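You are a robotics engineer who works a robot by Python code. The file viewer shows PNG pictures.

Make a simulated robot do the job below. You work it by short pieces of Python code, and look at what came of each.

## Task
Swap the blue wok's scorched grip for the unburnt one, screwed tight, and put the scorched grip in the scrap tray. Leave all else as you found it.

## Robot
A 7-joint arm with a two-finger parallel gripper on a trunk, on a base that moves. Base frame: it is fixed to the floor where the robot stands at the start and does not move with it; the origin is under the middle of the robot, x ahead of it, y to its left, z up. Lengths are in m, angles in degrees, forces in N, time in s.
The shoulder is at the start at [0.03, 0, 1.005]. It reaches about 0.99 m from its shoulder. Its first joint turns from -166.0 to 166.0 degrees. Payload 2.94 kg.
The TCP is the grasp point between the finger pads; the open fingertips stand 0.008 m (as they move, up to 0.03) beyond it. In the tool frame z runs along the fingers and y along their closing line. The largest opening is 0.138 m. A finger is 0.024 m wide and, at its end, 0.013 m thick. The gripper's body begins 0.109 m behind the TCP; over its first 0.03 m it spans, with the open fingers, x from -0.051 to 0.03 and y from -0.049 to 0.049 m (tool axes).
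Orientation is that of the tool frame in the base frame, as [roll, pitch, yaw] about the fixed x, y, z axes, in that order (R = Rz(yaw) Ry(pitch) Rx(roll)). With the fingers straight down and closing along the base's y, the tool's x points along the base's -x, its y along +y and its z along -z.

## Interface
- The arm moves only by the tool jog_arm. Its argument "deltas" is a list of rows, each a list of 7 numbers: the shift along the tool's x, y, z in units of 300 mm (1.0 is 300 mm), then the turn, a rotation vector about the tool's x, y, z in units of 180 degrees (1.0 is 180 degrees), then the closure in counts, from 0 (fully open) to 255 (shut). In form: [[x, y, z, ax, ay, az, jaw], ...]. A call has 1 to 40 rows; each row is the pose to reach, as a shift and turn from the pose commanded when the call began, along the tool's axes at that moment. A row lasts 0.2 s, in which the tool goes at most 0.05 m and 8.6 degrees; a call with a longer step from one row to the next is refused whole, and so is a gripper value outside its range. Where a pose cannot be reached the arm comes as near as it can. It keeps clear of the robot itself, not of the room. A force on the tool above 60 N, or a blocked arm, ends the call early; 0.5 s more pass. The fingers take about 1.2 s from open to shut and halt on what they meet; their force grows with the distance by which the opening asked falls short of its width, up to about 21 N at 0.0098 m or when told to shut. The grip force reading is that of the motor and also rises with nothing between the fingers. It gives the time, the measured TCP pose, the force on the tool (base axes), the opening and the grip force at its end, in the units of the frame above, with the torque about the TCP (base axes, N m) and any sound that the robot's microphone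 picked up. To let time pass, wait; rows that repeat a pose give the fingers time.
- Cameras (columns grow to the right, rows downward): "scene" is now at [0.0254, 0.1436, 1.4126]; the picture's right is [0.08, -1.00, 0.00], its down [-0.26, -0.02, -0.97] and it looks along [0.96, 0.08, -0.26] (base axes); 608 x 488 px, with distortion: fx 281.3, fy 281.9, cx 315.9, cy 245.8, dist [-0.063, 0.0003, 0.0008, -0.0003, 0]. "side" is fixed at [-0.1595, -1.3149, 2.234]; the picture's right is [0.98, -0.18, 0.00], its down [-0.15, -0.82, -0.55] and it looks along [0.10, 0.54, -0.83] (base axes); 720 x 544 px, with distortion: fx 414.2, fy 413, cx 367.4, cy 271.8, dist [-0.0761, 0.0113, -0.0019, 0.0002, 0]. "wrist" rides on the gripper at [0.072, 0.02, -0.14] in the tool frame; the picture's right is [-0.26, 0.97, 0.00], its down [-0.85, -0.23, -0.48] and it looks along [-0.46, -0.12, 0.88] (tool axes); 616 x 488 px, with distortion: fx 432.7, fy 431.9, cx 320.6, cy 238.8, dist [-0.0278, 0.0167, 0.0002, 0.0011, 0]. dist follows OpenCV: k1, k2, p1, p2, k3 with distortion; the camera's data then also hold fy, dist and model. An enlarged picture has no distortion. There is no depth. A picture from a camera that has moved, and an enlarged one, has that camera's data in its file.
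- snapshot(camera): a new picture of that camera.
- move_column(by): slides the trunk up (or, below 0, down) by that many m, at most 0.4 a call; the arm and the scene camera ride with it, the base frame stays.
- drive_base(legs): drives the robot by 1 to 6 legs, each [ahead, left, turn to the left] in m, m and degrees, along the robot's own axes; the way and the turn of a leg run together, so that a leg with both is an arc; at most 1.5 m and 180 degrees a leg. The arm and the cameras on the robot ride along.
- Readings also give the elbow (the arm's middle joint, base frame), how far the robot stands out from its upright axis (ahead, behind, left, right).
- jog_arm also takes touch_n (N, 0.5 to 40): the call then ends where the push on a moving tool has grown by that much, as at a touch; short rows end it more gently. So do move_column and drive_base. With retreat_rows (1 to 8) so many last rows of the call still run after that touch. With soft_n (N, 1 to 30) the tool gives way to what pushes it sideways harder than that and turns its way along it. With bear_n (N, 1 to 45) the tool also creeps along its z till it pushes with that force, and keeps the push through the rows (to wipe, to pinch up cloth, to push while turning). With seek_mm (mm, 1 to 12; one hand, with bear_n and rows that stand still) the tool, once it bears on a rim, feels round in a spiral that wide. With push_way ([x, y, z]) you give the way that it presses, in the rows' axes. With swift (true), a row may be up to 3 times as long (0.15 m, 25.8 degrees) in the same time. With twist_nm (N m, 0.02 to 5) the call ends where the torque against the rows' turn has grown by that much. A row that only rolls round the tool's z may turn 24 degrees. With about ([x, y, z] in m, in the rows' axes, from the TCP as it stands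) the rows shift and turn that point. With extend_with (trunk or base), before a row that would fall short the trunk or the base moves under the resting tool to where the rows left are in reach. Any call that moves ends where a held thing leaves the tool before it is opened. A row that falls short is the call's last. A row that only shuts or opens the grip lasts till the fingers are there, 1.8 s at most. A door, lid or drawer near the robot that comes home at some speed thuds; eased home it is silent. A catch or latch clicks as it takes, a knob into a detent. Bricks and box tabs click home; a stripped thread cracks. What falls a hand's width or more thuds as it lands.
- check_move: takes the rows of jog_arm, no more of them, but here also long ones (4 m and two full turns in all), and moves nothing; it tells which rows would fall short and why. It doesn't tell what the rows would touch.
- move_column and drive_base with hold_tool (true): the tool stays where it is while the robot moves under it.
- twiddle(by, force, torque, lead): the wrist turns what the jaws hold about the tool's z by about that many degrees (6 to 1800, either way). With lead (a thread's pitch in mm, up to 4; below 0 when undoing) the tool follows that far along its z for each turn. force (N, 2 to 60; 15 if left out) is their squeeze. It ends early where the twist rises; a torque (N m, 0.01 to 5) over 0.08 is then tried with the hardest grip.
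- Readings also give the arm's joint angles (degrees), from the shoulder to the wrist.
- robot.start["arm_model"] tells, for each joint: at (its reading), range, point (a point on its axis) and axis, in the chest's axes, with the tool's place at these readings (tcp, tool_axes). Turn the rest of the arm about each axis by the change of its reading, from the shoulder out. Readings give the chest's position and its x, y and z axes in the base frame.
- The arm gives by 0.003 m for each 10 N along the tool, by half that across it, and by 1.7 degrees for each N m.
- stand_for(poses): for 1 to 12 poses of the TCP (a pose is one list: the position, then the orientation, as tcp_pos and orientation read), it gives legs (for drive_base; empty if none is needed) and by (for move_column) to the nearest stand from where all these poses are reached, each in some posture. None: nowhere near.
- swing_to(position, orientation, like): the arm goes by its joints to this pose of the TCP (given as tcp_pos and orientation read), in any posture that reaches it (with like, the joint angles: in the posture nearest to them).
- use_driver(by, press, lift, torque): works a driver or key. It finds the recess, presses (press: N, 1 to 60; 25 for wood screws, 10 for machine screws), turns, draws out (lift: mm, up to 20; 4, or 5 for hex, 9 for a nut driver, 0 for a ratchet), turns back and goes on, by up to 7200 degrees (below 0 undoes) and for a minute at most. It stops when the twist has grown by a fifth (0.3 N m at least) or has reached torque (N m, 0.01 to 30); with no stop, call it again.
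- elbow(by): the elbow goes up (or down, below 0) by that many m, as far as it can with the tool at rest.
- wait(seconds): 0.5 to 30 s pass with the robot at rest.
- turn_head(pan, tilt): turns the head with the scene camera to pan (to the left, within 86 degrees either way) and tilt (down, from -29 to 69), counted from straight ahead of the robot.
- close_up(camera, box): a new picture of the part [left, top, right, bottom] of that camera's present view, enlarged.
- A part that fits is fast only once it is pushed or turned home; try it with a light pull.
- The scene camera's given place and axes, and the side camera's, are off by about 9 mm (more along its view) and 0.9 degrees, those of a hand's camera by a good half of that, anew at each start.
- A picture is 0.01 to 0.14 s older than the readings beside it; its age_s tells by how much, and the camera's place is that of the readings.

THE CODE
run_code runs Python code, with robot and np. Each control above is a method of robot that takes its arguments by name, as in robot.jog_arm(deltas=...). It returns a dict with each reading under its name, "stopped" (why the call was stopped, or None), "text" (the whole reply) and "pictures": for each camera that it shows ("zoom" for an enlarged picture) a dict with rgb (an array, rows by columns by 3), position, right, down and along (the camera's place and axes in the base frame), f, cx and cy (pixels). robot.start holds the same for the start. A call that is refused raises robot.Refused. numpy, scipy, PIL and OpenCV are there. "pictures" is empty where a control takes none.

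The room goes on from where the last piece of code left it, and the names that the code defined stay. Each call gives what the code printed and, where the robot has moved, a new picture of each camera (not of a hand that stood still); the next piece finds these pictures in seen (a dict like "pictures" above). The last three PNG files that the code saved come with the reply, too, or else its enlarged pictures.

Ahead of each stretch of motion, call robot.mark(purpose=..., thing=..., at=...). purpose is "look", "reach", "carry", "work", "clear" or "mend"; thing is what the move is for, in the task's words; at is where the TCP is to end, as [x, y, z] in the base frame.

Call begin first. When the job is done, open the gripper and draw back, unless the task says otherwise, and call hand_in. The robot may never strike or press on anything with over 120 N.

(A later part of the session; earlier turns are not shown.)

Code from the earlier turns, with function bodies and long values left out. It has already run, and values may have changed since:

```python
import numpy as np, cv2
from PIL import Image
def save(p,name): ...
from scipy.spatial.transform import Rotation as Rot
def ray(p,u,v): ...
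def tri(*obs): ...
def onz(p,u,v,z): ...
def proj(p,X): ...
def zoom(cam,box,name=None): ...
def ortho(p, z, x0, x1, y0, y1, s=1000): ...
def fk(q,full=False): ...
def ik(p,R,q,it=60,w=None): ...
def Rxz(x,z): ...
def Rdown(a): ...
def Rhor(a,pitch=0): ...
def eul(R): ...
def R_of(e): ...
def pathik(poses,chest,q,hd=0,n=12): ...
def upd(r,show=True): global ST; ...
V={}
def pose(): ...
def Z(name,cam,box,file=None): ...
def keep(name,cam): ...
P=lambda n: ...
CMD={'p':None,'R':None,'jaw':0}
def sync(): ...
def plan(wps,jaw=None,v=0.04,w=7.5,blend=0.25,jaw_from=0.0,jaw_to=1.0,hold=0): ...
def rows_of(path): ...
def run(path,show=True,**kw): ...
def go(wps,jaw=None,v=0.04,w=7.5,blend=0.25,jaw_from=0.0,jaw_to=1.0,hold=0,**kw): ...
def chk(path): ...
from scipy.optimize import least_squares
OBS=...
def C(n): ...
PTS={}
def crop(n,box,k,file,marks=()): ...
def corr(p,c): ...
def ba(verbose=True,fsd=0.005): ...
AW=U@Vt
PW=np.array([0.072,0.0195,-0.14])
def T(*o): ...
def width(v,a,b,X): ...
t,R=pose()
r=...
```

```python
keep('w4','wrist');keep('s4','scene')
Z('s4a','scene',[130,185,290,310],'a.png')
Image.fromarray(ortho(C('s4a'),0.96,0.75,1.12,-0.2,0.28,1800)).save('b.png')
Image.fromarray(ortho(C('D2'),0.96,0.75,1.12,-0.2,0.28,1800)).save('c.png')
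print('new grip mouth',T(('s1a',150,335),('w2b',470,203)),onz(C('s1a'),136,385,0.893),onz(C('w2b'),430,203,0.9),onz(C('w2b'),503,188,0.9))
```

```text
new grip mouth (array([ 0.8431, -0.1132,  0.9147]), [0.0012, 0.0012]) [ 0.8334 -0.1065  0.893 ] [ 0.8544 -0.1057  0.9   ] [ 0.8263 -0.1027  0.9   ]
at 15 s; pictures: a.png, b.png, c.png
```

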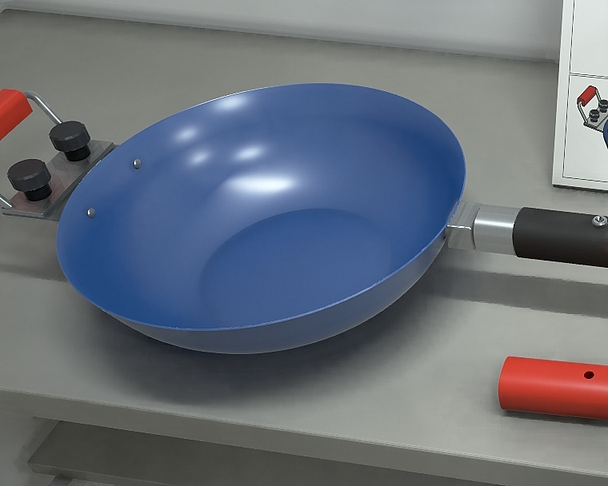

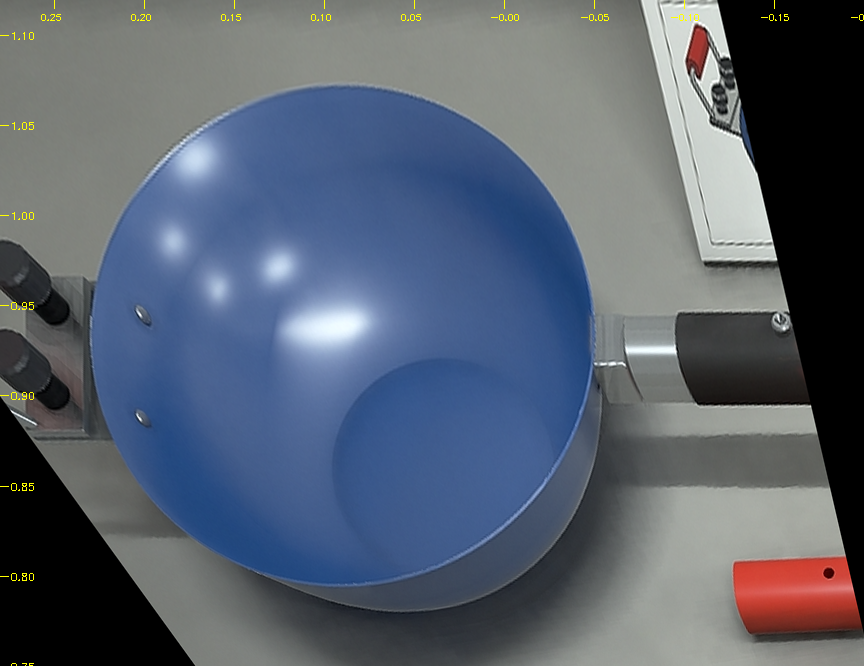

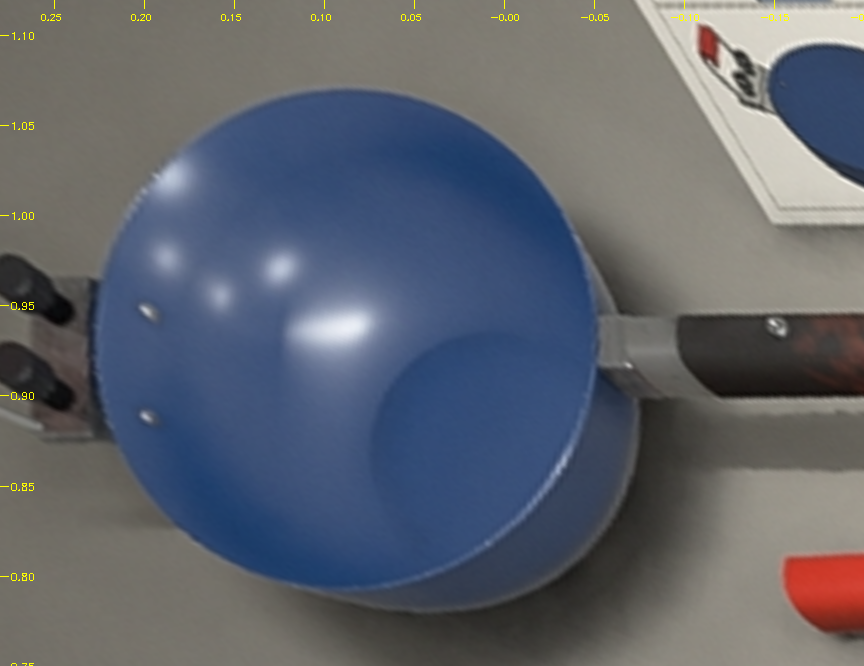

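```python
def run(path,show=True,**kw):
    r=upd(robot.jog_arm(deltas=rows_of(path),**kw),show)
    CMD['jaw']=int(round(path[-1][2]))
    p,R=pose()
    e=np.linalg.norm(p-path[-1][0]);a=np.degrees(Rot.from_matrix(R.T@path[-1][1]).magnitude())
    if r['stopped'] or any(k in kw for k in('bear_n','soft_n','seek_mm')) or e>0.006: sync()
    else:
        CMD['p']=path[-1][0]+0.3*(p-path[-1][0]);Rt=path[-1][1]
        CMD['R']=Rt@Rot.from_rotvec(0.3*Rot.from_matrix(Rt.T@R).as_rotvec()).as_matrix()
    if show: print('off',p-path[-1][0],round(a,2),extra(r))
    return r
def extra(r): return [l for l in r['text'].split('\n') if l.split(':')[0] not in ('t','tcp_pos','orientation','contact_force','moment','grip_width','grasp_force','joint angles','elbow','trunk travel left (down, up)','robot x, y, heading','stands out','chest position','chest axes','head pan, tilt')]
CMD['p']=np.array([0.953,-0.335,0.9143])
pa=plan([([0.948,-0.335,0.975],Rdown(-96)),([0.78,-0.26,0.985],Rdown(-55)),([0.722,-0.075,0.965],Rdown(-4)),([0.73,-0.06,0.93],Rdown(0)),([0.805,-0.06,0.924],Rdown(0))],v=0.035,blend=0.2)
for p,R,j in pa: print(p,p+R@[0.165,0,0.032])
chk(pa)
```

```text
[ 0.9523 -0.335   0.9227] [ 0.9356 -0.4991  0.8907]
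[ 0.9502 -0.335   0.9477] [ 0.9332 -0.4991  0.9157]
[ 0.9385 -0.3306  0.9706] [ 0.9282 -0.4953  0.9386]
[ 0.913  -0.3194  0.9771] [ 0.9203 -0.4842  0.9451]
[ 0.8835 -0.3062  0.9788] [ 0.9114 -0.4688  0.9468]
[ 0.854  -0.293   0.9806] [ 0.9021 -0.4509  0.9486]
[ 0.8245 -0.2799  0.9823] [ 0.892  -0.4305  0.9503]
[ 0.7961 -0.2661  0.9839] [ 0.8819 -0.407   0.9519]
[ 0.7771 -0.2465  0.9834] [ 0.8799 -0.3756  0.9514]
[ 0.7678 -0.2211  0.9808] [ 0.8859 -0.3363  0.9488]
[ 0.7596 -0.195   0.978 ] [ 0.8912 -0.2945  0.946 ]
[ 0.7515 -0.1689  0.9752] [ 0.8945 -0.2512  0.9432]
[ 0.7433 -0.1428  0.9723] [ 0.8955 -0.2065  0.9403]
[ 0.7351 -0.1167  0.9695] [ 0.8941 -0.1608  0.9375]
[ 0.7273 -0.091   0.9659] [ 0.8906 -0.1152  0.9339]
[ 0.7261 -0.0709  0.9511] [ 0.8909 -0.0793  0.9191]
[ 0.7415 -0.0617  0.9329] [ 0.9065 -0.0629  0.9009]
[ 0.7716 -0.06    0.9267] [ 0.9366 -0.06    0.8947]
[ 0.7967 -0.06    0.9247] [ 0.9617 -0.06    0.8927]
[ 0.805 -0.06   0.924] [ 0.97  -0.06   0.892]
every row is in reach
at 15 s; pictures: scene, wrist, side
```

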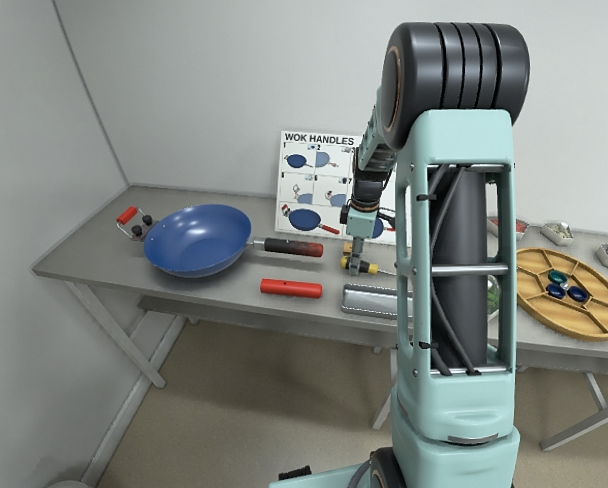

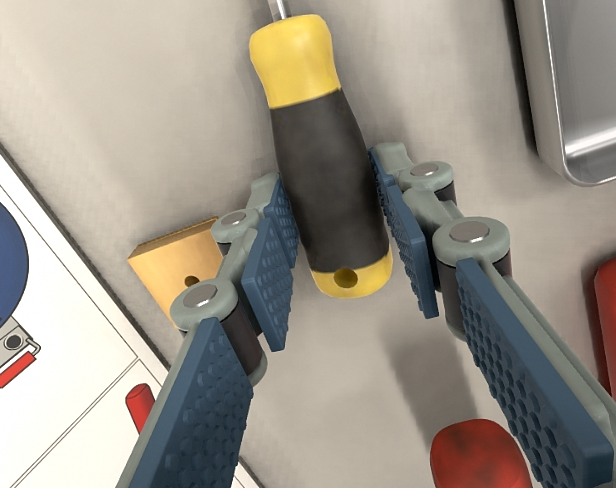

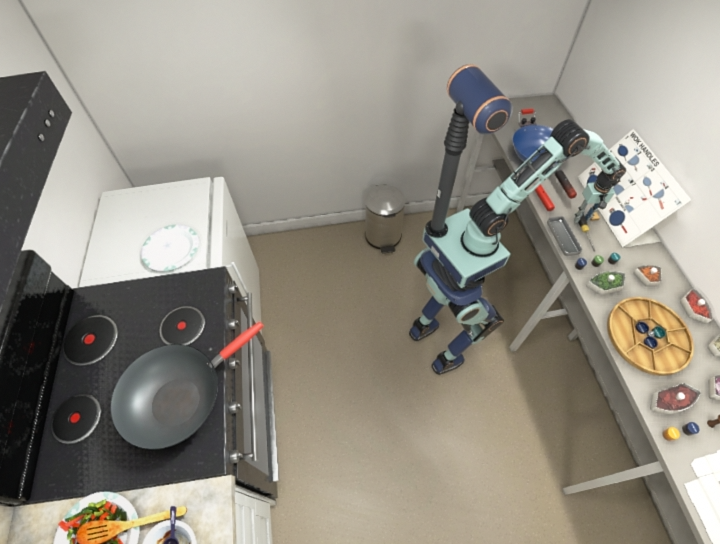

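```python
robot.mark(purpose='carry',thing='screwdriver',at=[0.805,-0.06,0.914])
r=run(pa)
if not r['stopped']:
    r=go([([0.805,-0.06,0.911],Rdown(0))],v=0.003,touch_n=2.5)
```

```text
{'stopped': 'stopped in row 8: the held thing left the tool; the commanded pose is now the measured one', 't': 16.7, 'tcp_pos': [0.8358, -0.2869, 0.9825], 'orientation': [-179.6, -0.1, -69.1], 'contact_force': [0.1, 0.6, 0.9], 'moment': [0.01, -0.05, -0.01], 'grip_width': 0.0, 'grasp_force': 15.1, 'joint angles': [2.1, 13.4, 1.8, 115.5, -0.5, 50.7, -91.6]}
off [ 0.0308 -0.2269  0.0585] 69.1 ["joints allow a turn about the tool's z of: [320.0, -90.0]", 'stopped in row 8: the held thing left the tool; the commanded pose is now the measured one']
at 17 s; pictures: scene, wrist, side
```

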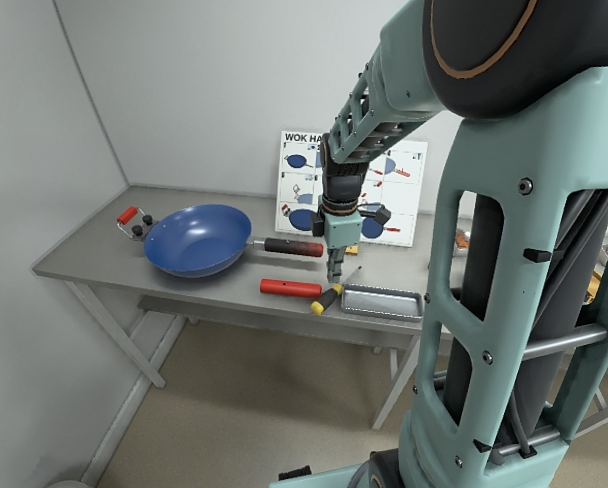

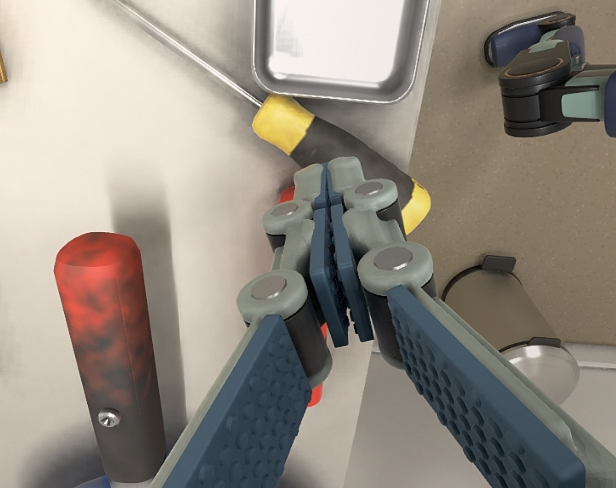

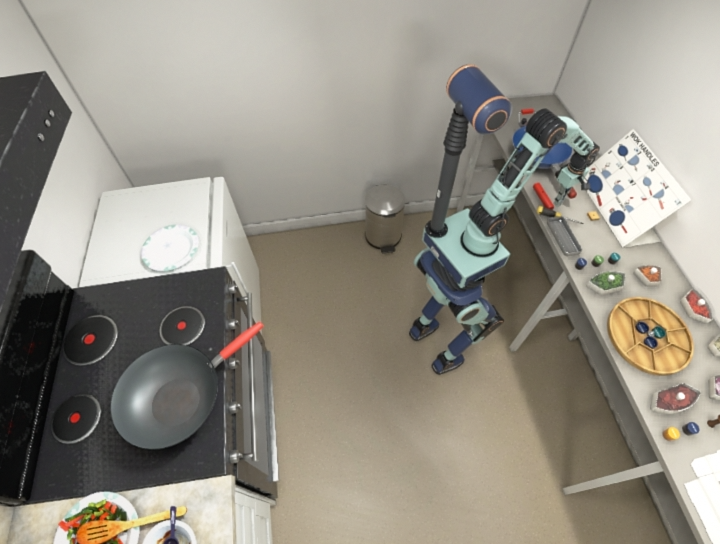

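```python
keep('w5','wrist');keep('s5','scene');keep('d5','side')
Z('s5a','scene',[280,245,380,325],'a.png')
Z('w5a','wrist',[200,60,460,270],'b.png')
Z('d5a','side',[520,175,600,245],'c.png')
```

```text
at 17 s; pictures: a.png, b.png, c.png
```

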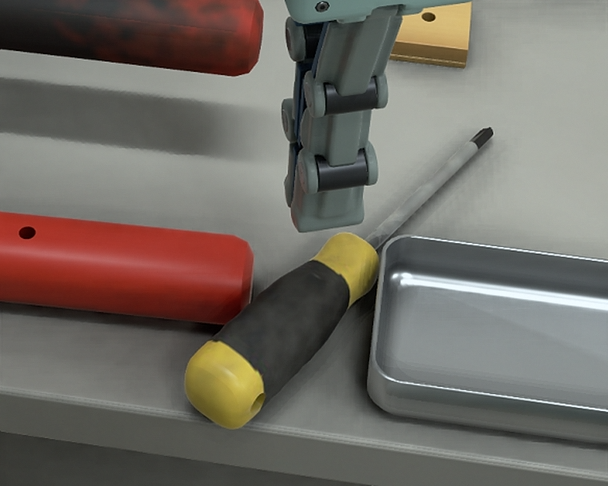

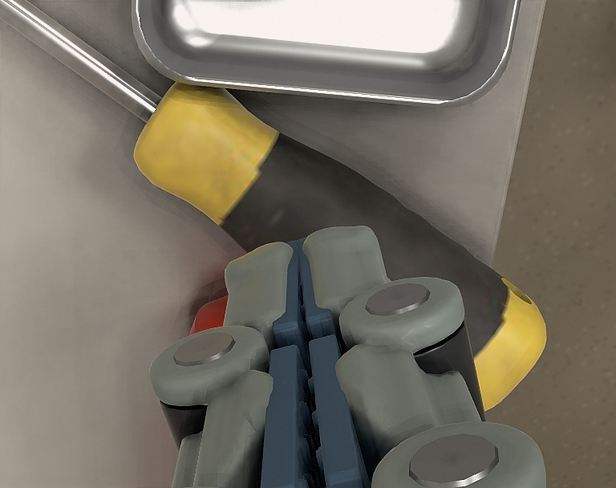

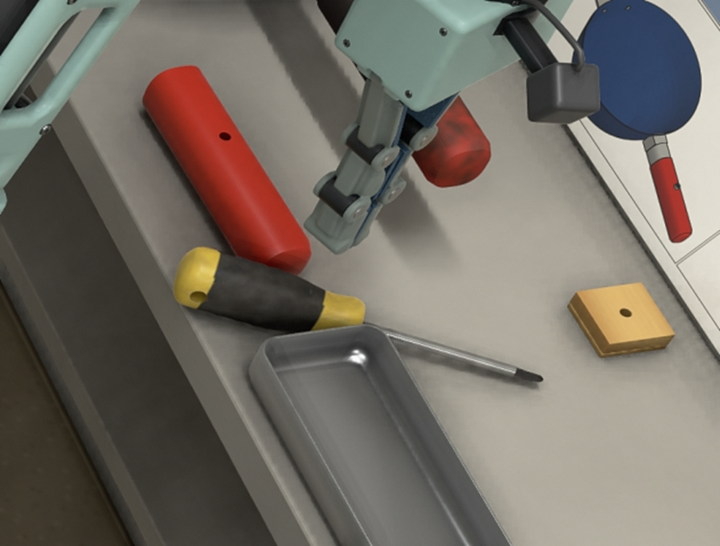

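```python
tip=T(('s5a',492,130),('d5a',544,379));print('tip',tip)
rb=T(('s5a',237,372),('w5a',487,322),('d5a',207,281));print('rear boundary',rb)
fb=T(('s5a',331,280),('w5a',249,178),('d5a',318,311));print('front boundary',fb)
nk=T(('s5a',366,250),('w5a',160,113));print('neck',nk)
print('hole',T(('s5a',258,405),('d5a',198,298),('w5a',519,291)))
print('newhole',T(('s5a',27,233),('d5a',225,136)),PTS['newhole'])
print('blockhole',T(('s5a',429,17),('d5a',625,313)),PTS['blockhole'])
Image.fromarray(ortho(C('w5'),0.893,0.74,1.0,-0.42,-0.2,3000)).save('a.png')
Image.fromarray(ortho(C('s5a'),0.893,0.74,1.0,-0.42,-0.2,3000)).save('b.png')
Image.fromarray(ortho(C('d5a'),0.893,0.74,1.0,-0.42,-0.2,3000)).save('c.png')
```

```text
tip (array([ 0.9599, -0.3525,  0.8827]), [0.0007, 0.0007])
rear boundary (array([ 0.7955, -0.261 ,  0.898 ]), [0.0021, 0.0011, 0.0012])
front boundary (array([ 0.8517, -0.2895,  0.8926]), [0.0009, 0.0007, 0.001])
neck (array([ 0.8715, -0.3018,  0.8923]), [0.001, 0.001])
hole (array([ 0.7877, -0.2689,  0.8928]), [0.0004, 0.0003, 0.0006])
newhole (array([ 0.8429, -0.1663,  0.9084]), [0.0002, 0.0002]) [ 0.8427 -0.1681  0.9096]
blockhole (array([ 1.0235, -0.3191,  0.8888]), [0.0001, 0.0001]) [ 1.0237 -0.3188  0.8893]
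at 17 s; pictures: a.png, b.png, c.png
```

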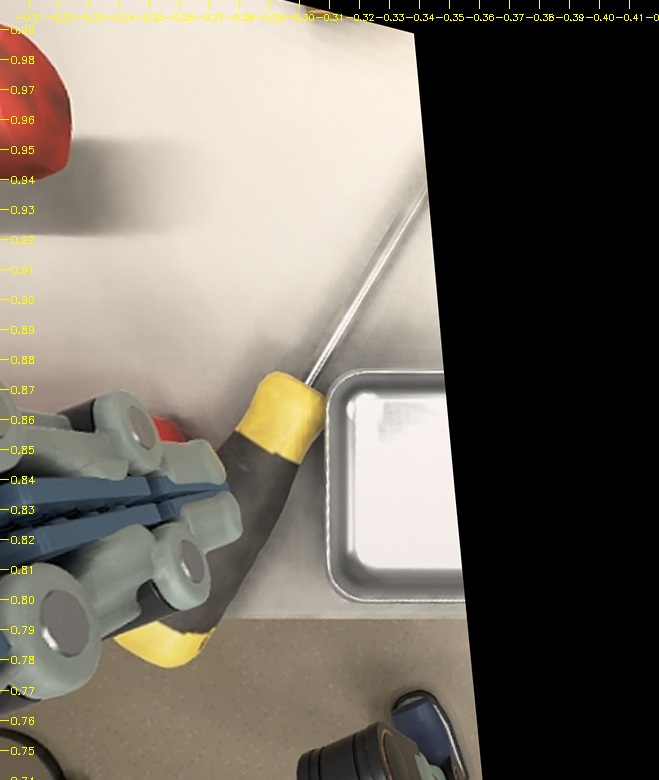

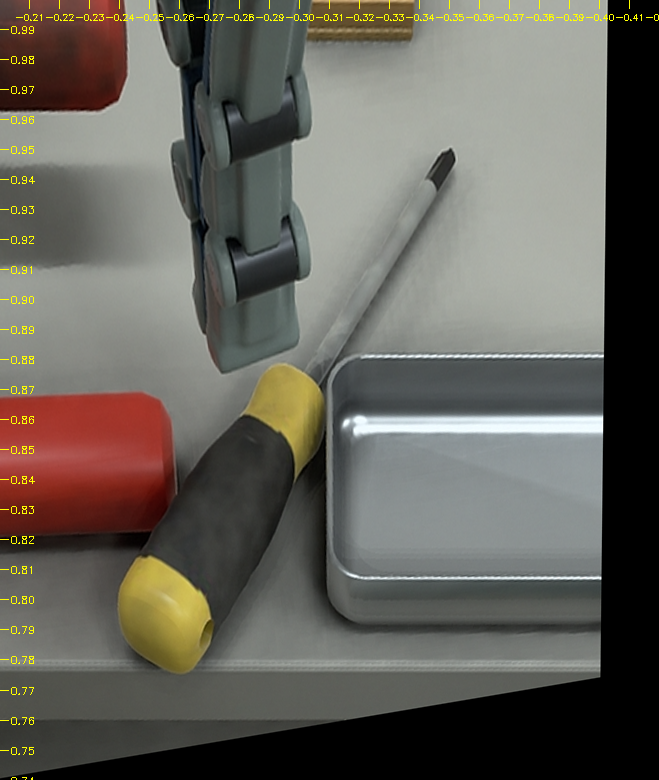

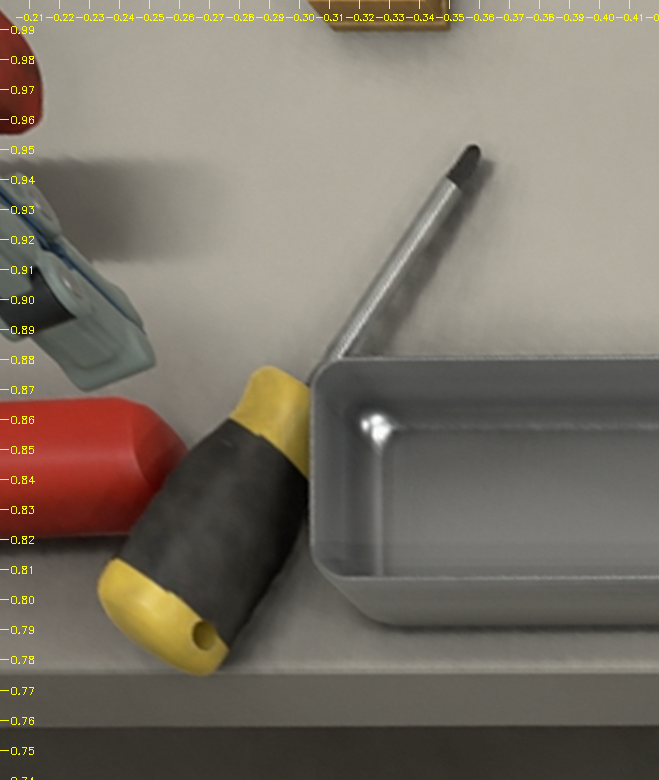

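```python
def toolcam(v):
    p0=V[v][0];A=np.c_[p0['right'],p0['down'],p0['along']];R=A@AW.T;t=p0['position']-R@PW
    p=C(v);q=dict(p);q['position']=R.T@(p['position']-t)
    for k in('right','down','along'): q[k]=R.T@p[k]
    return q
def onx(p,u,v,x):
    o,d=ray(p,u,v);return o+d*(x-o[0])/d[0]
crop('w4',[200,110,470,360],4,'a.png')
crop('w3',[200,110,470,360],4,'b.png')
tc=toolcam('w4')
for n,uv in dict(pin1L=(233,218),pin1R=(430,170),pin2L=(200,293),pin2R=(470,232)).items(): print(n,onx(tc,*uv,0.0129))
tc=toolcam('w3')
for n,uv in dict(pin1L=(200,227),pin1R=(463,160),pin2L=(156,306),pin2R=(521,220)).items(): print(n,onx(tc,*uv,0.0129))
```

```text
pin1L [ 0.0129 -0.03   -0.0063]
pin1R [ 0.0129  0.0311 -0.0086]
pin2L [ 0.0129 -0.0311 -0.0454]
pin2R [ 0.0129  0.0306 -0.0469]
pin1L [ 0.0129 -0.0409 -0.0066]
pin1R [ 0.0129  0.0409 -0.0075]
pin2L [ 0.0129 -0.0419 -0.0465]
pin2R [ 0.0129  0.0413 -0.047 ]
at 17 s; pictures: a.png, b.png
```

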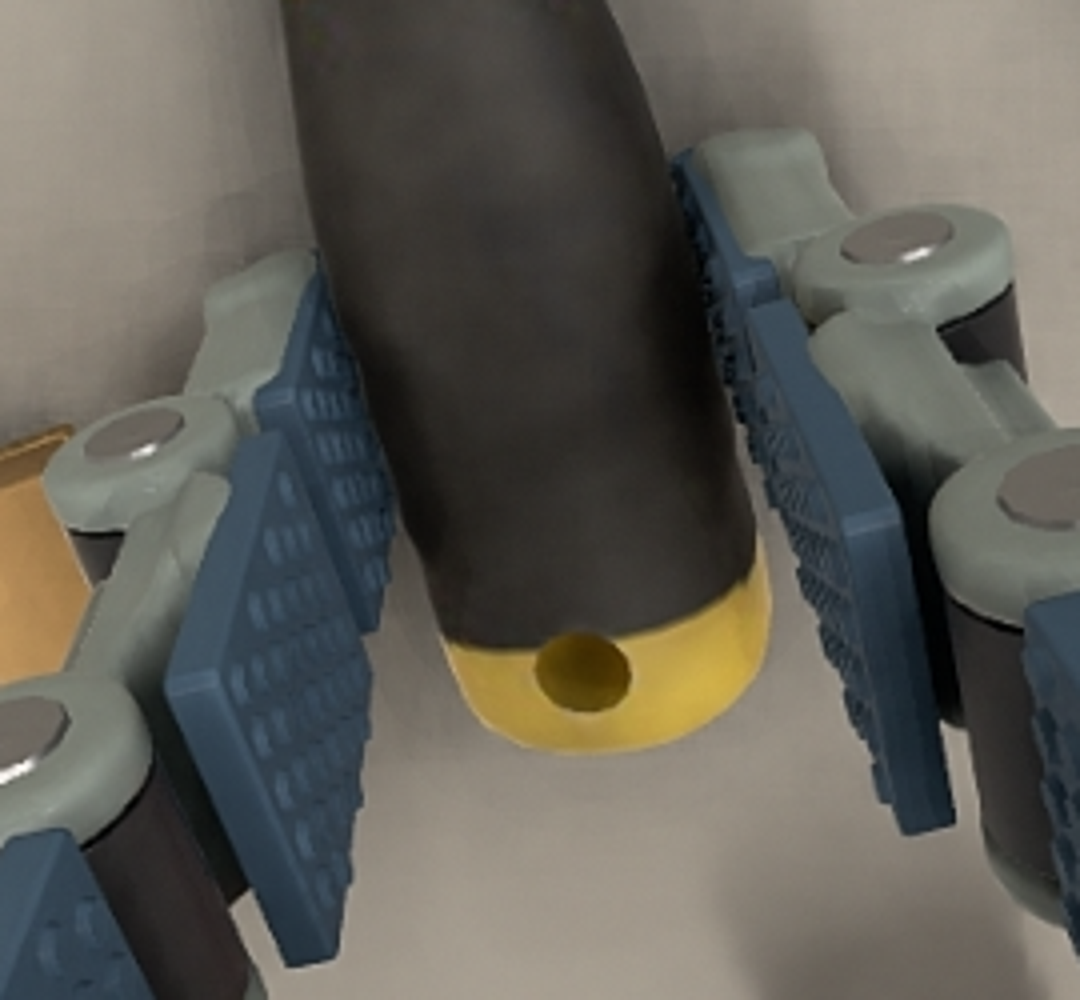

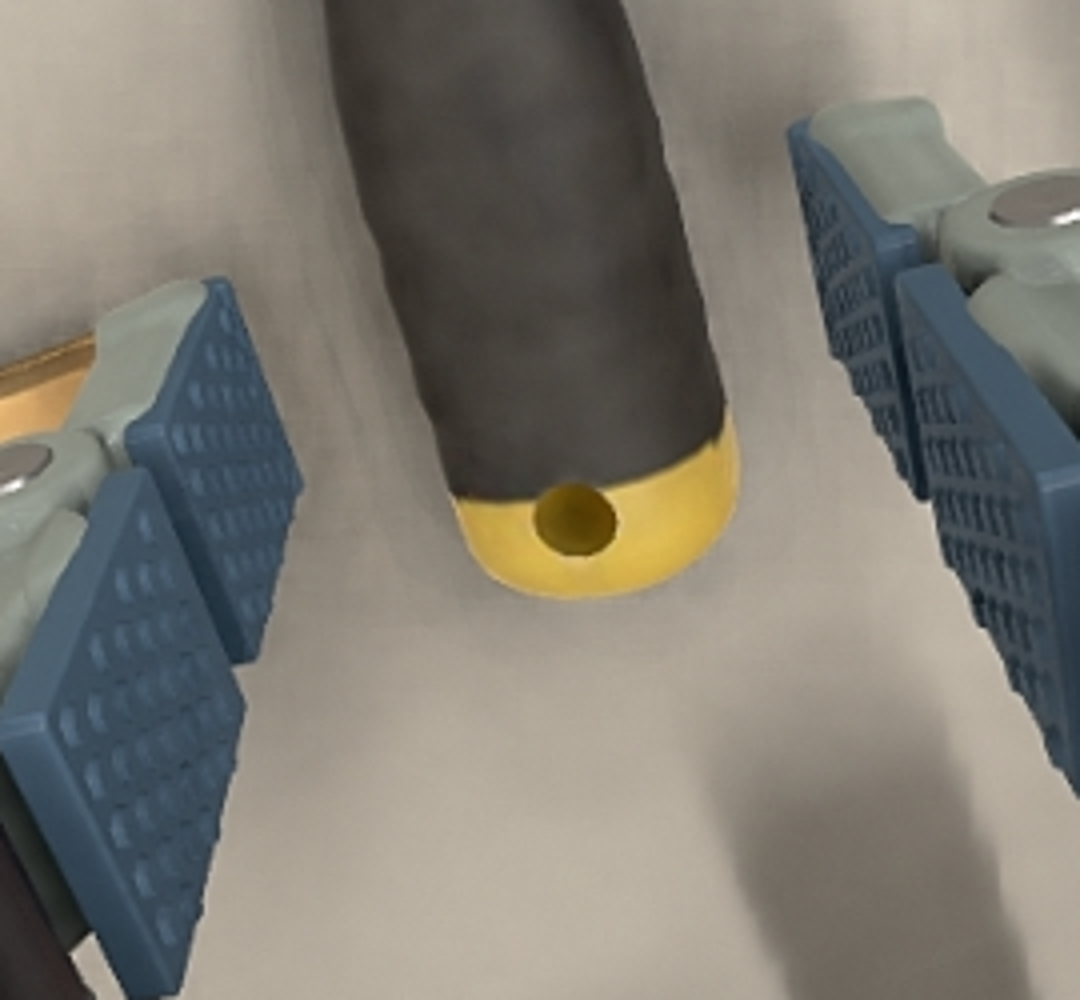

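```python
def perpw(v,a,b,X,d):
    p=C(v);out=[]
    for uv in (a,b):
        o,r=ray(p,*uv);n=np.cross(r,d);n/=np.linalg.norm(n);out.append((o-X)@n)
    return np.round(out,4),round(abs(out[0]-out[1]),4),np.round(r,2)
d5=tip[0]-rb[0];d5/=np.linalg.norm(d5);print(d5)
print('now scene',perpw('s5a',(212,341),(265,398),rb[0],d5),perpw('s5a',(250,303),(305,366),rb[0],d5),perpw('s5a',(312,259),(350,303),rb[0],d5))
print('now side',perpw('d5a',(221,253),(200,311),rb[0],d5),perpw('d5a',(275,268),(255,325),rb[0],d5))
print('now wrist',perpw('w5a',(503,278),(478,392),rb[0],d5),perpw('w5a',(279,133),(220,222),rb[0],d5))
d0=np.array([-0.1001,-0.993,-0.0619]);X0=np.array([0.9553,-0.3108,0.8944])
print('before scene',perpw('s1b',(115,117),(101,182),X0,d0),perpw('s1b',(180,131),(165,196),X0,d0),perpw('s1b',(232,153),(221,203),X0,d0))
print('before w3',perpw('w3',(313,235),(381,211),X0,d0),perpw('w3',(286,150),(364,135),X0,d0),perpw('w3',(278,93),(339,75),X0,d0))
print('before w1',perpw('w1a',(500,198),(480,277),X0,d0),perpw('w1a',(430,183),(412,265),X0,d0))
print('before side',perpw('D1',(385,308),(430,295),X0,d0),perpw('D1',(399,345),(444,330),X0,d0))
print('before S1',perpw('S1',(537,201),(530,261),X0,d0),perpw('S1',(595,208),(590,267),X0,d0))
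Z('s5b','scene',[300,275,352,320],'a.png')
```

```text
[ 0.871  -0.4845 -0.081 ]
now scene (array([-0.0172,  0.0123]), np.float64(0.0295), array([ 0.57,  0.05, -0.82])) (array([-0.0177,  0.0146]), np.float64(0.0324), array([ 0.59,  0.03, -0.81])) (array([-0.0134,  0.0099]), np.float64(0.0233), array([ 0.62,  0.01, -0.78]))
now side (array([-0.0157,  0.018 ]), np.float64(0.0337), array([ 0.49,  0.53, -0.69])) (array([-0.0163,  0.0166]), np.float64(0.0329), array([ 0.5 ,  0.52, -0.69]))
now wrist (array([ 0.0112, -0.0132]), np.float64(0.0244), array([-0.23,  0.43, -0.87])) (array([ 0.0085, -0.0144]), np.float64(0.0229), array([ 0.04,  0.31, -0.95]))
before scene (array([-0.0164,  0.0175]), np.float64(0.0339), array([ 0.69, -0.  , -0.72])) (array([-0.0171,  0.0167]), np.float64(0.0338), array([ 0.69, -0.05, -0.72])) (array([-0.0123,  0.0135]), np.float64(0.0258), array([ 0.69, -0.08, -0.72]))
before w3 (array([-0.0172,  0.0154]), np.float64(0.0326), array([ 0.01,  0.44, -0.9 ])) (array([-0.0172,  0.0159]), np.float64(0.0331), array([-0.01,  0.28, -0.96])) (array([-0.0134,  0.0118]), np.float64(0.0252), array([-0.  ,  0.15, -0.99]))
before w1 (array([ 0.0168, -0.0166]), np.float64(0.0334), array([ 0.35,  0.46, -0.81])) (array([ 0.0178, -0.0167]), np.float64(0.0344), array([ 0.35,  0.42, -0.83]))
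before side (array([ 0.0164, -0.0166]), np.float64(0.033), array([ 0.56,  0.5 , -0.66])) (array([ 0.0173, -0.016 ]), np.float64(0.0332), array([ 0.56,  0.48, -0.67]))
before S1 (array([-0.0149,  0.0168]), np.float64(0.0317), array([ 0.79, -0.41, -0.46])) (array([-0.0155,  0.0153]), np.float64(0.0309), array([ 0.78, -0.43, -0.46]))
at 17 s; pictures: a.png
```

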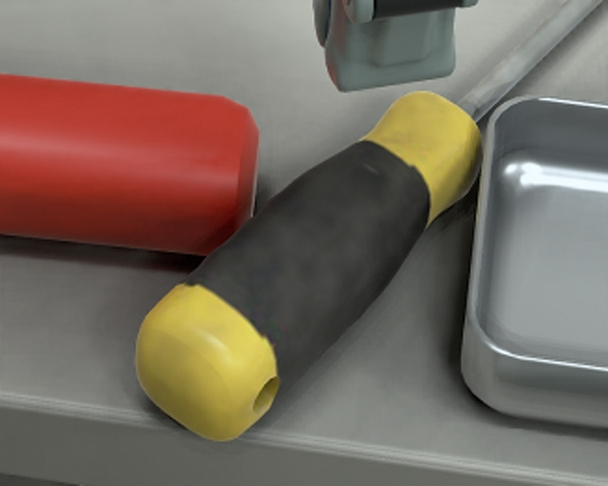

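```python
def plane_of(v,a,b):
    o,d1=ray(C(v),*a);_,d2=ray(C(v),*b);n=np.cross(d1,d2);return o,n/np.linalg.norm(n)
def fit_prism(edges,X0,hd0,ab=(0.019,0.015),fixab=False,n=2.0):
    # edges: (view,(u,v)) silhouette points of a prism with oval section; free: x,z at y0, heading, pitch, a, b
    th=np.linspace(0,2*np.pi,360)
    def res(x):
        hd,pt=np.radians(x[2]),np.radians(x[3]);d=np.array([np.cos(hd)*np.cos(pt),np.sin(hd)*np.cos(pt),np.sin(pt)]);e1=np.cross([0,0,1],d);e1/=np.linalg.norm(e1);e2=np.cross(d,e1)
        X=np.array([x[0],X0[1],x[1]]);a,b=(ab if fixab else x[4:6]);out=[]
        for v,uv in edges:
            o,r=ray(C(v),*uv);m=np.cross(r,d);m/=np.linalg.norm(m);q=n/(n-1)
            out.append((abs((o-X)@m)-(abs(a*(m@e1))**q+abs(b*(m@e2))**q)**(1/q))*1000)
        return np.r_[out,(x[4]-ab[0])*200,(x[5]-ab[1])*200,x[3]*0.3]
    s=least_squares(res,[X0[0],X0[2],hd0,0,ab[0],ab[1]],x_scale=[.001,.001,1,1,.001,.001]);return s.x,s.fun.round(1)
E=[('s1a',p) for p in[(152,334),(470,363),(146,417),(470,448)]]+[('d5a',p) for p in[(144,105),(237,255),(200,70),(308,240)]]+[('w2b',p) for p in[(356,0),(420,190),(413,5),(505,170)]]+[('S1',p) for p in[(200,298),(495,305),(205,377),(495,383)]]
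print('new',fit_prism(E,[0.843,-0.18,0.893],-88))
E2=[('s1a',p) for p in[(175,101),(478,134),(165,180),(475,214)]]+[('D1',p) for p in[(275,92),(349,205),(316,65),(392,183)]]+[('w2b',p) for p in[(94,90),(229,393),(191,50),(305,368)]]+[('S1',p) for p in[(145,110),(410,119),(142,177),(410,188)]]+[('w5',p) for p in[(55,270),(103,470),(143,260),(165,455)]]
print('old',fit_prism(E2,[0.935,-0.18,0.946],-90))
Z('w5b','wrist',[70,385,146,450],'a.png')
```

```text
new (array([  0.8469,   0.8888, -84.4988,  -2.604 ,   0.0134,   0.0212]), array([ 1. ,  0.4,  1.1,  2.4,  1. ,  2.7,  0.9, -1.1, -2.8,  2.3, -6.3,  3.5, -0.9,  0.7, -1.5, -3.3, -1.1,  1.2, -0.8]))
old (array([  0.9362,   0.9448, -90.181 ,   0.6043,   0.0165,   0.0186]), array([ 0.6,  0.7,  0.9,  0.1,  1.7, -0.4, -0.1, -0.2, -0.2, -1.8, -0. , -0.9, -0.8, -1. , -1. , -0.3,  0.9,  1.9,  0.9, -0.9, -0.5,  0.7,  0.2]))
at 17 s; pictures: a.png
```

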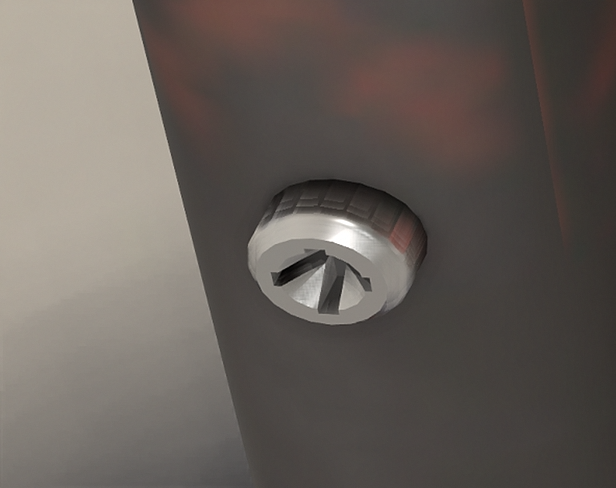

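```python
Z('s5c','scene',[250,265,335,310],'a.png')
def redmask(p):
    a=p['rgb'].astype(float);return cv2.GaussianBlur(((a[...,0]-np.maximum(a[...,1],a[...,2]))/(a.sum(-1)+30)),(0,0),0.7)
def edge_pts(v,X,d,ss,thr=0.12,rng=0.026,f=redmask):
    from scipy.ndimage import map_coordinates
    p=C(v);m=f(p);out=[]
    for s in ss:
        c=X+d*s;r=c-p['position'];n=np.cross(r,d);n/=np.linalg.norm(n)
        for sg in(1,-1):
            ts=np.linspace(0.003,rng,200);uv=proj(p,c+sg*ts[:,None]*n);val=map_coordinates(m,[uv[1],uv[0]],order=1,cval=1)
            k=np.nonzero(val<thr)[0]
            if len(k) and k[0]>0: out.append((v,tuple(uv[:,k[0]])))
    return out
Xn=np.array([0.8435,-0.18,0.892]);dn=np.array([0.04,-1,0]);dn/=np.linalg.norm(dn)
ss=np.linspace(-0.06,0.055,6)
Eb=sum([edge_pts(v,Xn,dn,ss) for v in['s1a','S1','D1','W0']],[])+edge_pts('w2b',Xn,dn,[-0.06,-0.05,-0.04])
print('before',fit_prism(Eb,Xn,-88))
En=sum([edge_pts(v,Xn,dn,np.linspace(-0.06,0.04,6)) for v in['s5c','d5a']],[])
print('now',fit_prism(En,Xn,-88))
crop('S1',[170,280,260,400],7,'b.png')
```

```text
before (array([  0.8433,   0.8924, -87.0371,  -0.6097,   0.0171,   0.0195]), array([-0.2,  0.5, -0.1,  0.6,  0. ,  0.6, -0.2,  0.6,  0.5,  0.7, -0. ,  0.7, -0.5, -0.5, -0.5, -0.5,  0. , -0.3,  0.1, -0.2,  0.6, -0. ,  0.5,
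        0.1,  0.8, -0.2,  0.8, -0.1,  0.8,  0. ,  0.8,  0.1,  0.8,  0.2,  0.7,  0.3, -0.4, -0.2, -0.6, -0. , -0.5, -0.1, -0.6, -0. , -0.5,  0. ,
       -0.4, -0.3, -0.6, -0.5, -0.4, -0.6, -1. , -0.6, -0.4,  0.9, -0.2]))
now (array([  0.8257,   0.9144, -88.3479,   0.4592,   0.0195,   0.0148]), array([-0.5, -0.2, -0.4, -0. , -0.6, -0.1, -0.6, -0. , -0.6,  0. , -0.4,  0.1,  0.5, -0.3,  0.4, -0.1,  0.5,  0. ,  0.6,  0.1,  0.5,  0.1,  0.6,
        0.3,  0.1, -0. ,  0.1]))
at 17 s; pictures: a.png, b.png
```

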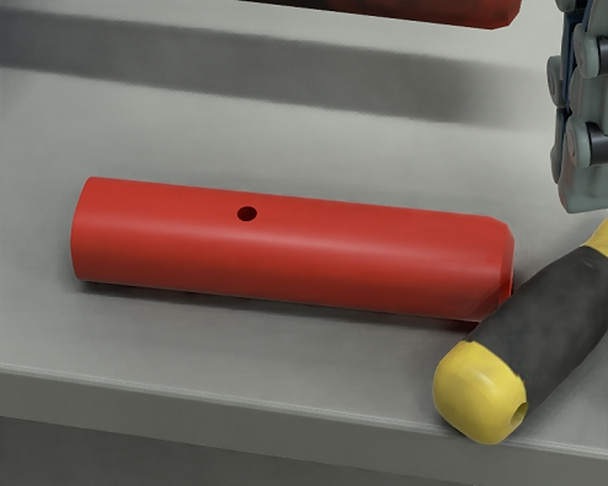

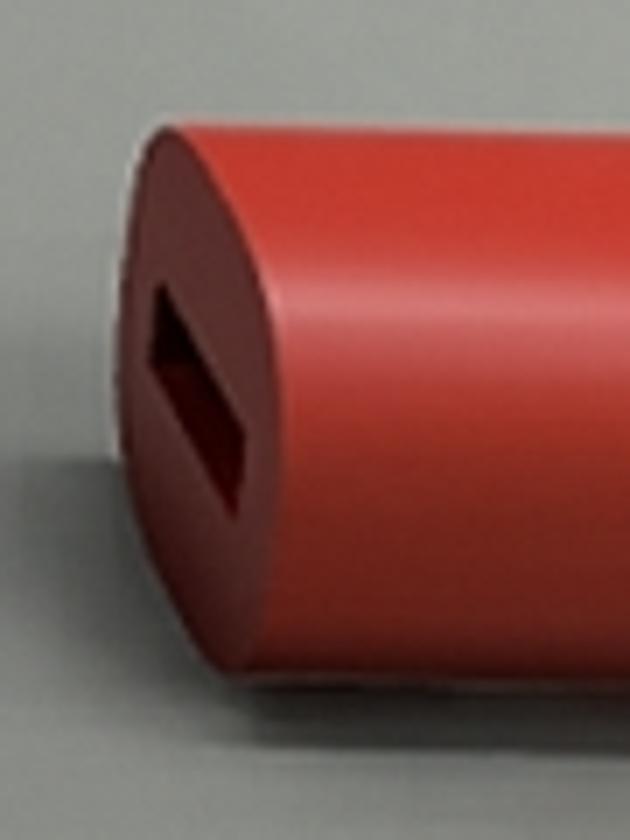

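```python
print('before',fit_prism(Eb,Xn,-88,ab=(0.017,0.016),n=2.6)[0]);print('old',fit_prism(E2,[0.935,-0.18,0.946],-90,ab=(0.017,0.016),n=2.6)[0])
robot.mark(purpose='mend',thing='unburnt grip (shift aside to free the fallen screwdriver)',at=[0.8433,-0.181,0.908])
r=go([([0.8433,-0.181,0.975],Rdown(-87)),([0.8433,-0.181,0.916],None)],jaw=150,jaw_to=0.55,v=0.03)
if not r['stopped']:
    r=go([([0.8433,-0.181,0.900],Rdown(-87))],v=0.0025,touch_n=3)
```

```text
before [  0.8433   0.8924 -87.1364  -0.5355   0.0163   0.0179]
old [  0.9361   0.945  -90.1968   0.6124   0.0159   0.017 ]
{'stopped': None, 't': 19.2, 'tcp_pos': [0.8441, -0.1802, 0.9156], 'orientation': [-179.8, 0.2, -86.7], 'contact_force': [0.2, 0.4, 1.3], 'moment': [0.02, 0.0, 0.02], 'grip_width': 0.0564, 'grasp_force': 0.0, 'joint angles': [-9.4, 26.7, 2.6, 108.3, -1.4, 44.8, -61.3]}
off [ 0.0008  0.0008 -0.0004] 0.41 ["joints allow a turn about the tool's z of: [280.0, -160.0]"]
{'stopped': "stopped in row 6: the force on the tool changed by as much as was asked; the commanded pose now lies on the row's line, as far along as the tool got", 't': 20.9, 'tcp_pos': [0.843, -0.1807, 0.909], 'orientation': [-179.8, 0.2, -86.7], 'contact_force': [0.7, 1.0, -0.2], 'moment': [-0.01, 0.03, -0.01], 'grip_width': 0.0564, 'grasp_force': 0.1, 'joint angles': [-9.5, 27.3, 2.6, 108.5, -1.5, 44.0, -61.1]}
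off [-0.0003  0.0003  0.009 ] 0.41 ["joints allow a turn about the tool's z of: [280.0, -160.0]", "stopped in row 6: the force on the tool changed by as much as was asked; the commanded pose now lies on the row's line, as far along as the tool got"]
at 21 s; pictures: scene, wrist, side
```

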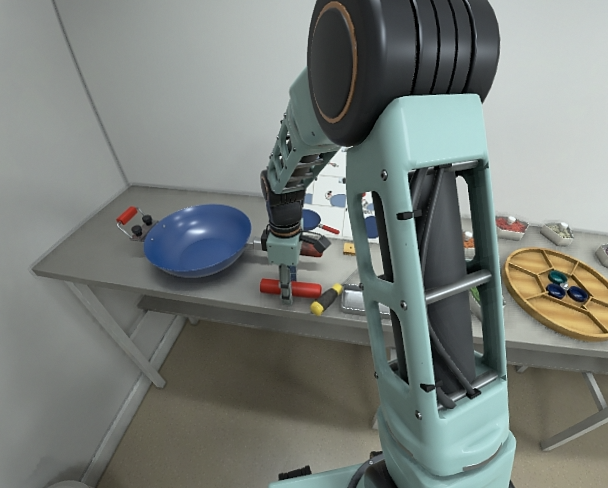

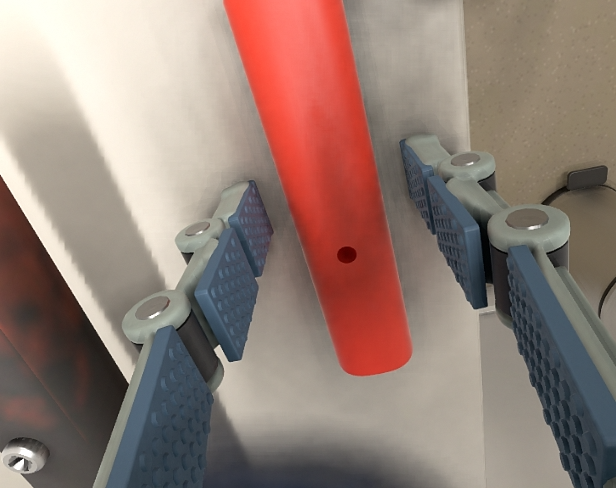

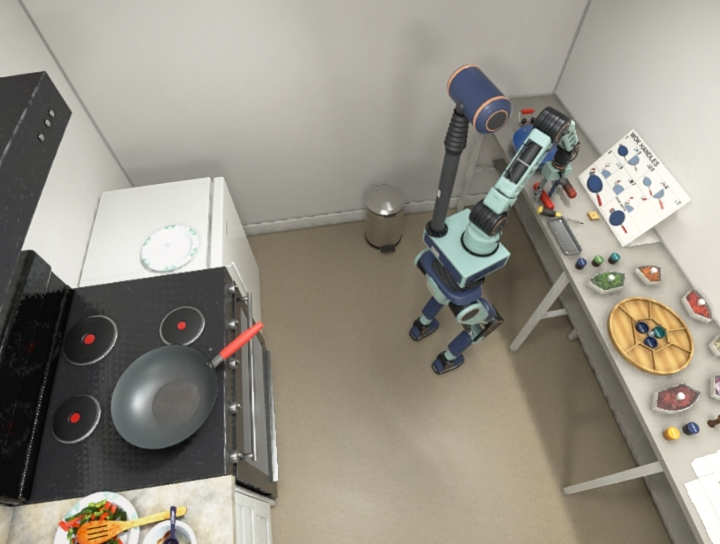

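```python
keep('w6','wrist')
Z('w6a','wrist',[230,190,450,390],'a.png')
Z('w6b','wrist',[0,420,86,488],'b.png')
Z('s6a','scene',[255,262,325,318],'c.png')
t,R=pose()
print([proj(C('s6a'),t+R@[x,0.028+0.009,0.0285]) for x in(-.012,.012)])
```

```text
[array([245.652 , 355.2472]), array([330.5702, 363.1844])]
at 21 s; pictures: a.png, b.png, c.png
```

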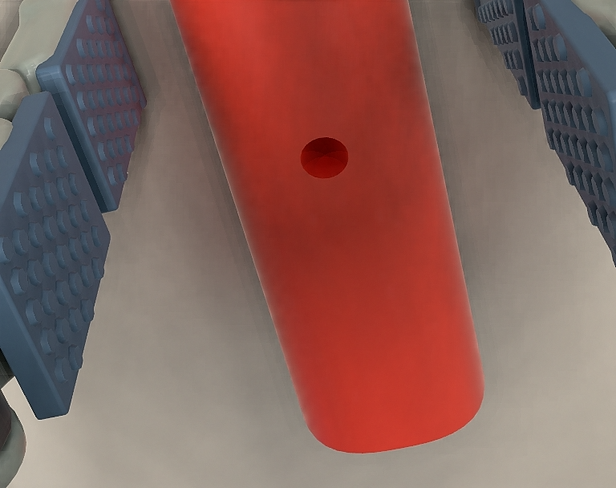

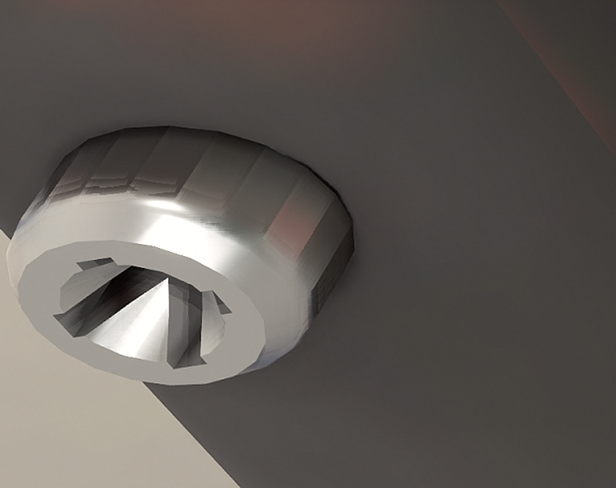

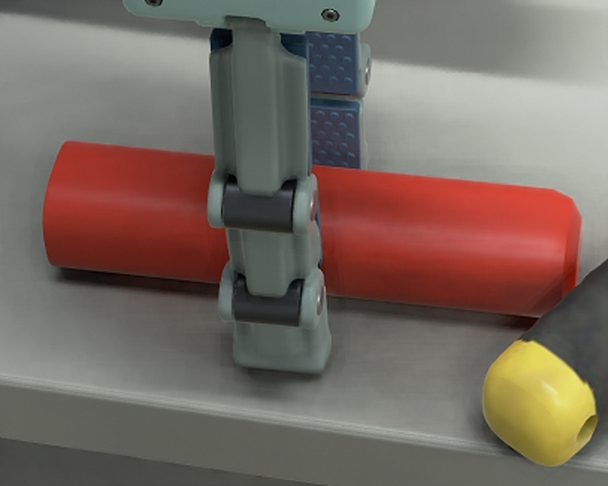

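```python
OBS['screw']=[('S1',253,112),('D1',335,106),('s1a',292,119),('w2b',226,294),('w5b',321,281),('w6b',142,312)]
OBS['newhole2']=[('s5a',27,233),('d5a',225,136),('s5c',247,213),('w6a',324,157)]
OBS['blockhole']+=[('s5a',429,17),('d5a',625,313)]
ba(fsd=0.01)
print(fit_prism(edge_pts('w6',Xn,dn,np.linspace(-0.06,0.04,6))+En,Xn,-87,ab=(0.0165,0.0165),n=2.6))
```

```text
scene [-2.8012  5.6093 32.8977] [ 0.1128  0.6177 -0.4218] 0.0005 sd [3.1986 4.2786 7.767 ]
side [ 1.6276 -1.5148  3.8683] [-0.0312 -0.0535 -0.0012] 0.0038 sd [ 7.3298  7.3005 14.3492]
wrist [-6.0152  4.1475 16.3274] [-0.1672  0.3563  0.5709] 0.0025 sd [0.3339 0.6375 1.7223]
screw [ 0.9363 -0.1553  0.9644] [1.  1.1 1.8]
newhole [ 0.8426 -0.1678  0.909 ] [0.8 1.2 2.1]
blockhole [ 1.0236 -0.3185  0.8884] [1.3 0.9 2.7]
drvhole [ 0.959  -0.3093  0.9073] [0.7 1.  2.4]
tip [ 0.9364 -0.4986  0.8822] [1.6 1.  3.3]
cardR [ 1.0668 -0.4989  0.8812] [2.4 1.1 3.5]
cardL [ 1.0683 -0.0777  0.8798] [2.3 2.6 3.4]
b1 [ 1.0435 -0.3385  0.8885] [1.7 1.1 3.2]
b2 [ 1.0039 -0.3383  0.8891] [1.4 1.1 3.1]
b3 [ 1.0044 -0.2983  0.8875] [1.4 1.2 3.1]
b4 [ 1.0436 -0.2983  0.8875] [2.2 1.5 3.4]
cardscrew [ 1.0905 -0.4359  0.919 ] [2.6 1.  3.8]
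soy [ 0.9132 -0.554   0.9101] [2.  1.4 3.9]
knob [ 0.9019 -0.6542  0.9339] [2.9 2.1 6.9]
corner [0.7936 0.5833 0.8682] [7.3 7.7 6.6]
newhole2 [ 0.8417 -0.1667  0.9091] [0.7 1.3 2.5]
{'m': array([ 0.0113,  0.0413, -0.0457]), 'p1': array([ 0.0126,  0.0526, -0.0094]), 'p2': array([ 0.0133,  0.053 , -0.0498]), 'r': array([ 0.0114,  0.0402, -0.0061]), 'ro': array([ 0.0115,  0.0696, -0.024 ]), 't': array([0.0117, 0.039 , 0.0255]), 'to': array([0.0116, 0.0685, 0.0079])}
[('screw', 'S1', [-1.3, -0.1]), ('screw', 'w5b', [1.6, -0.2]), ('newhole', 'W0', [2.8, -0.2]), ('drvhole', 'D1', [-2.4, -0.7]), ('tip', 'S2', [1.1, 0.4]), ('cardR', 'S2', [1.9, 0.2]), ('cardscrew', 's2a', [1.1, 0.4]), ('soy', 'S2', [0.2, 1.2]), ('soy', 'D2', [2.4, -0.7]), ('soy', 's1', [0.1, 1.2]), ('corner', 'S0', [-1.2, -3.9]), ('corner', 'D0', [-1.7, 2.5]), ('corner', 's1', [0.7, 1.3]), ('m', 'w2L', [0.9, -1.6])]
(array([  0.8421,   0.8926, -87.8673,   0.0961,   0.0166,   0.0176]), array([-0.1, -0.1, -0.1, -0.1, -0.1, -0.2,  0.1,  0.2,  0.1,  0.1,  0.1,  0.2, -0.5,  0.1, -0.4,  0.2, -0.6,  0.2, -0.5,  0.2, -0.4,  0.2, -0.2,
        0.3,  0.3, -0.4,  0.3, -0.2,  0.4, -0.2,  0.6, -0.2,  0.5, -0.1,  0.6, -0. ,  0. ,  0.2,  0. ]))
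at 21 s; pictures: none, as the robot has not moved
```

```python
robot.mark(purpose='mend',thing='unburnt grip (shift aside to free the fallen screwdriver)',at=[0.841,-0.123,0.912])
r=go([([0.8422,-0.181,0.9118],Rdown(-87.8))],jaw=185,v=0.002)
r=run([(CMD['p'],CMD['R'],255)])
keep_w=robot.snapshot(camera='wrist')['pictures']['wrist'];V['w7']=(keep_w,'wrist',pose())
r=go([([0.8415,-0.165,0.9165],None),([0.840,-0.123,0.9165],Rdown(-88.5))],v=0.012,blend=0.15)
```

```text
{'stopped': None, 't': 21.7, 'tcp_pos': [0.842, -0.1804, 0.9126], 'orientation': [-179.9, -0.1, -88.1], 'contact_force': [-0.6, 0.7, -0.8], 'moment': [-0.03, 0.01, 0.01], 'grip_width': 0.038, 'grasp_force': 0.1, 'joint angles': [-10.2, 27.0, 2.1, 108.5, -1.7, 44.5, -59.2]}
off [-0.0002  0.0006  0.0008] 0.33 ["joints allow a turn about the tool's z of: [280.0, -160.0]"]
{'stopped': None, 't': 22.3, 'tcp_pos': [0.842, -0.1806, 0.9126], 'orientation': [-179.9, -0.2, -88.1], 'contact_force': [-0.7, 0.4, 0.1], 'moment': [0.0, 0.02, -0.02], 'grip_width': 0.0323, 'grasp_force': 20.7, 'joint angles': [-10.3, 27.0, 2.1, 108.5, -1.8, 44.6, -59.2]}
off [-0.0001  0.0002  0.0006] 0.28 ['mean force: [-0.04, -0.14, 0.28]', "joints allow a turn about the tool's z of: [280.0, -160.0]"]
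{'stopped': None, 't': 24.2, 'tcp_pos': [0.841, -0.1226, 0.9171], 'orientation': [-179.9, 0.1, -88.6], 'contact_force': [-1.0, -0.5, -1.3], 'moment': [0.01, 0.0, -0.02], 'grip_width': 0.0323, 'grasp_force': 20.9, 'joint angles': [-15.2, 30.4, 3.0, 101.7, -2.0, 48.0, -52.9]}
off [0.001  0.0004 0.0006] 0.17 ["joints allow a turn about the tool's z of: [270.0, -160.0]"]
at 24 s; pictures: scene, wrist, side
```

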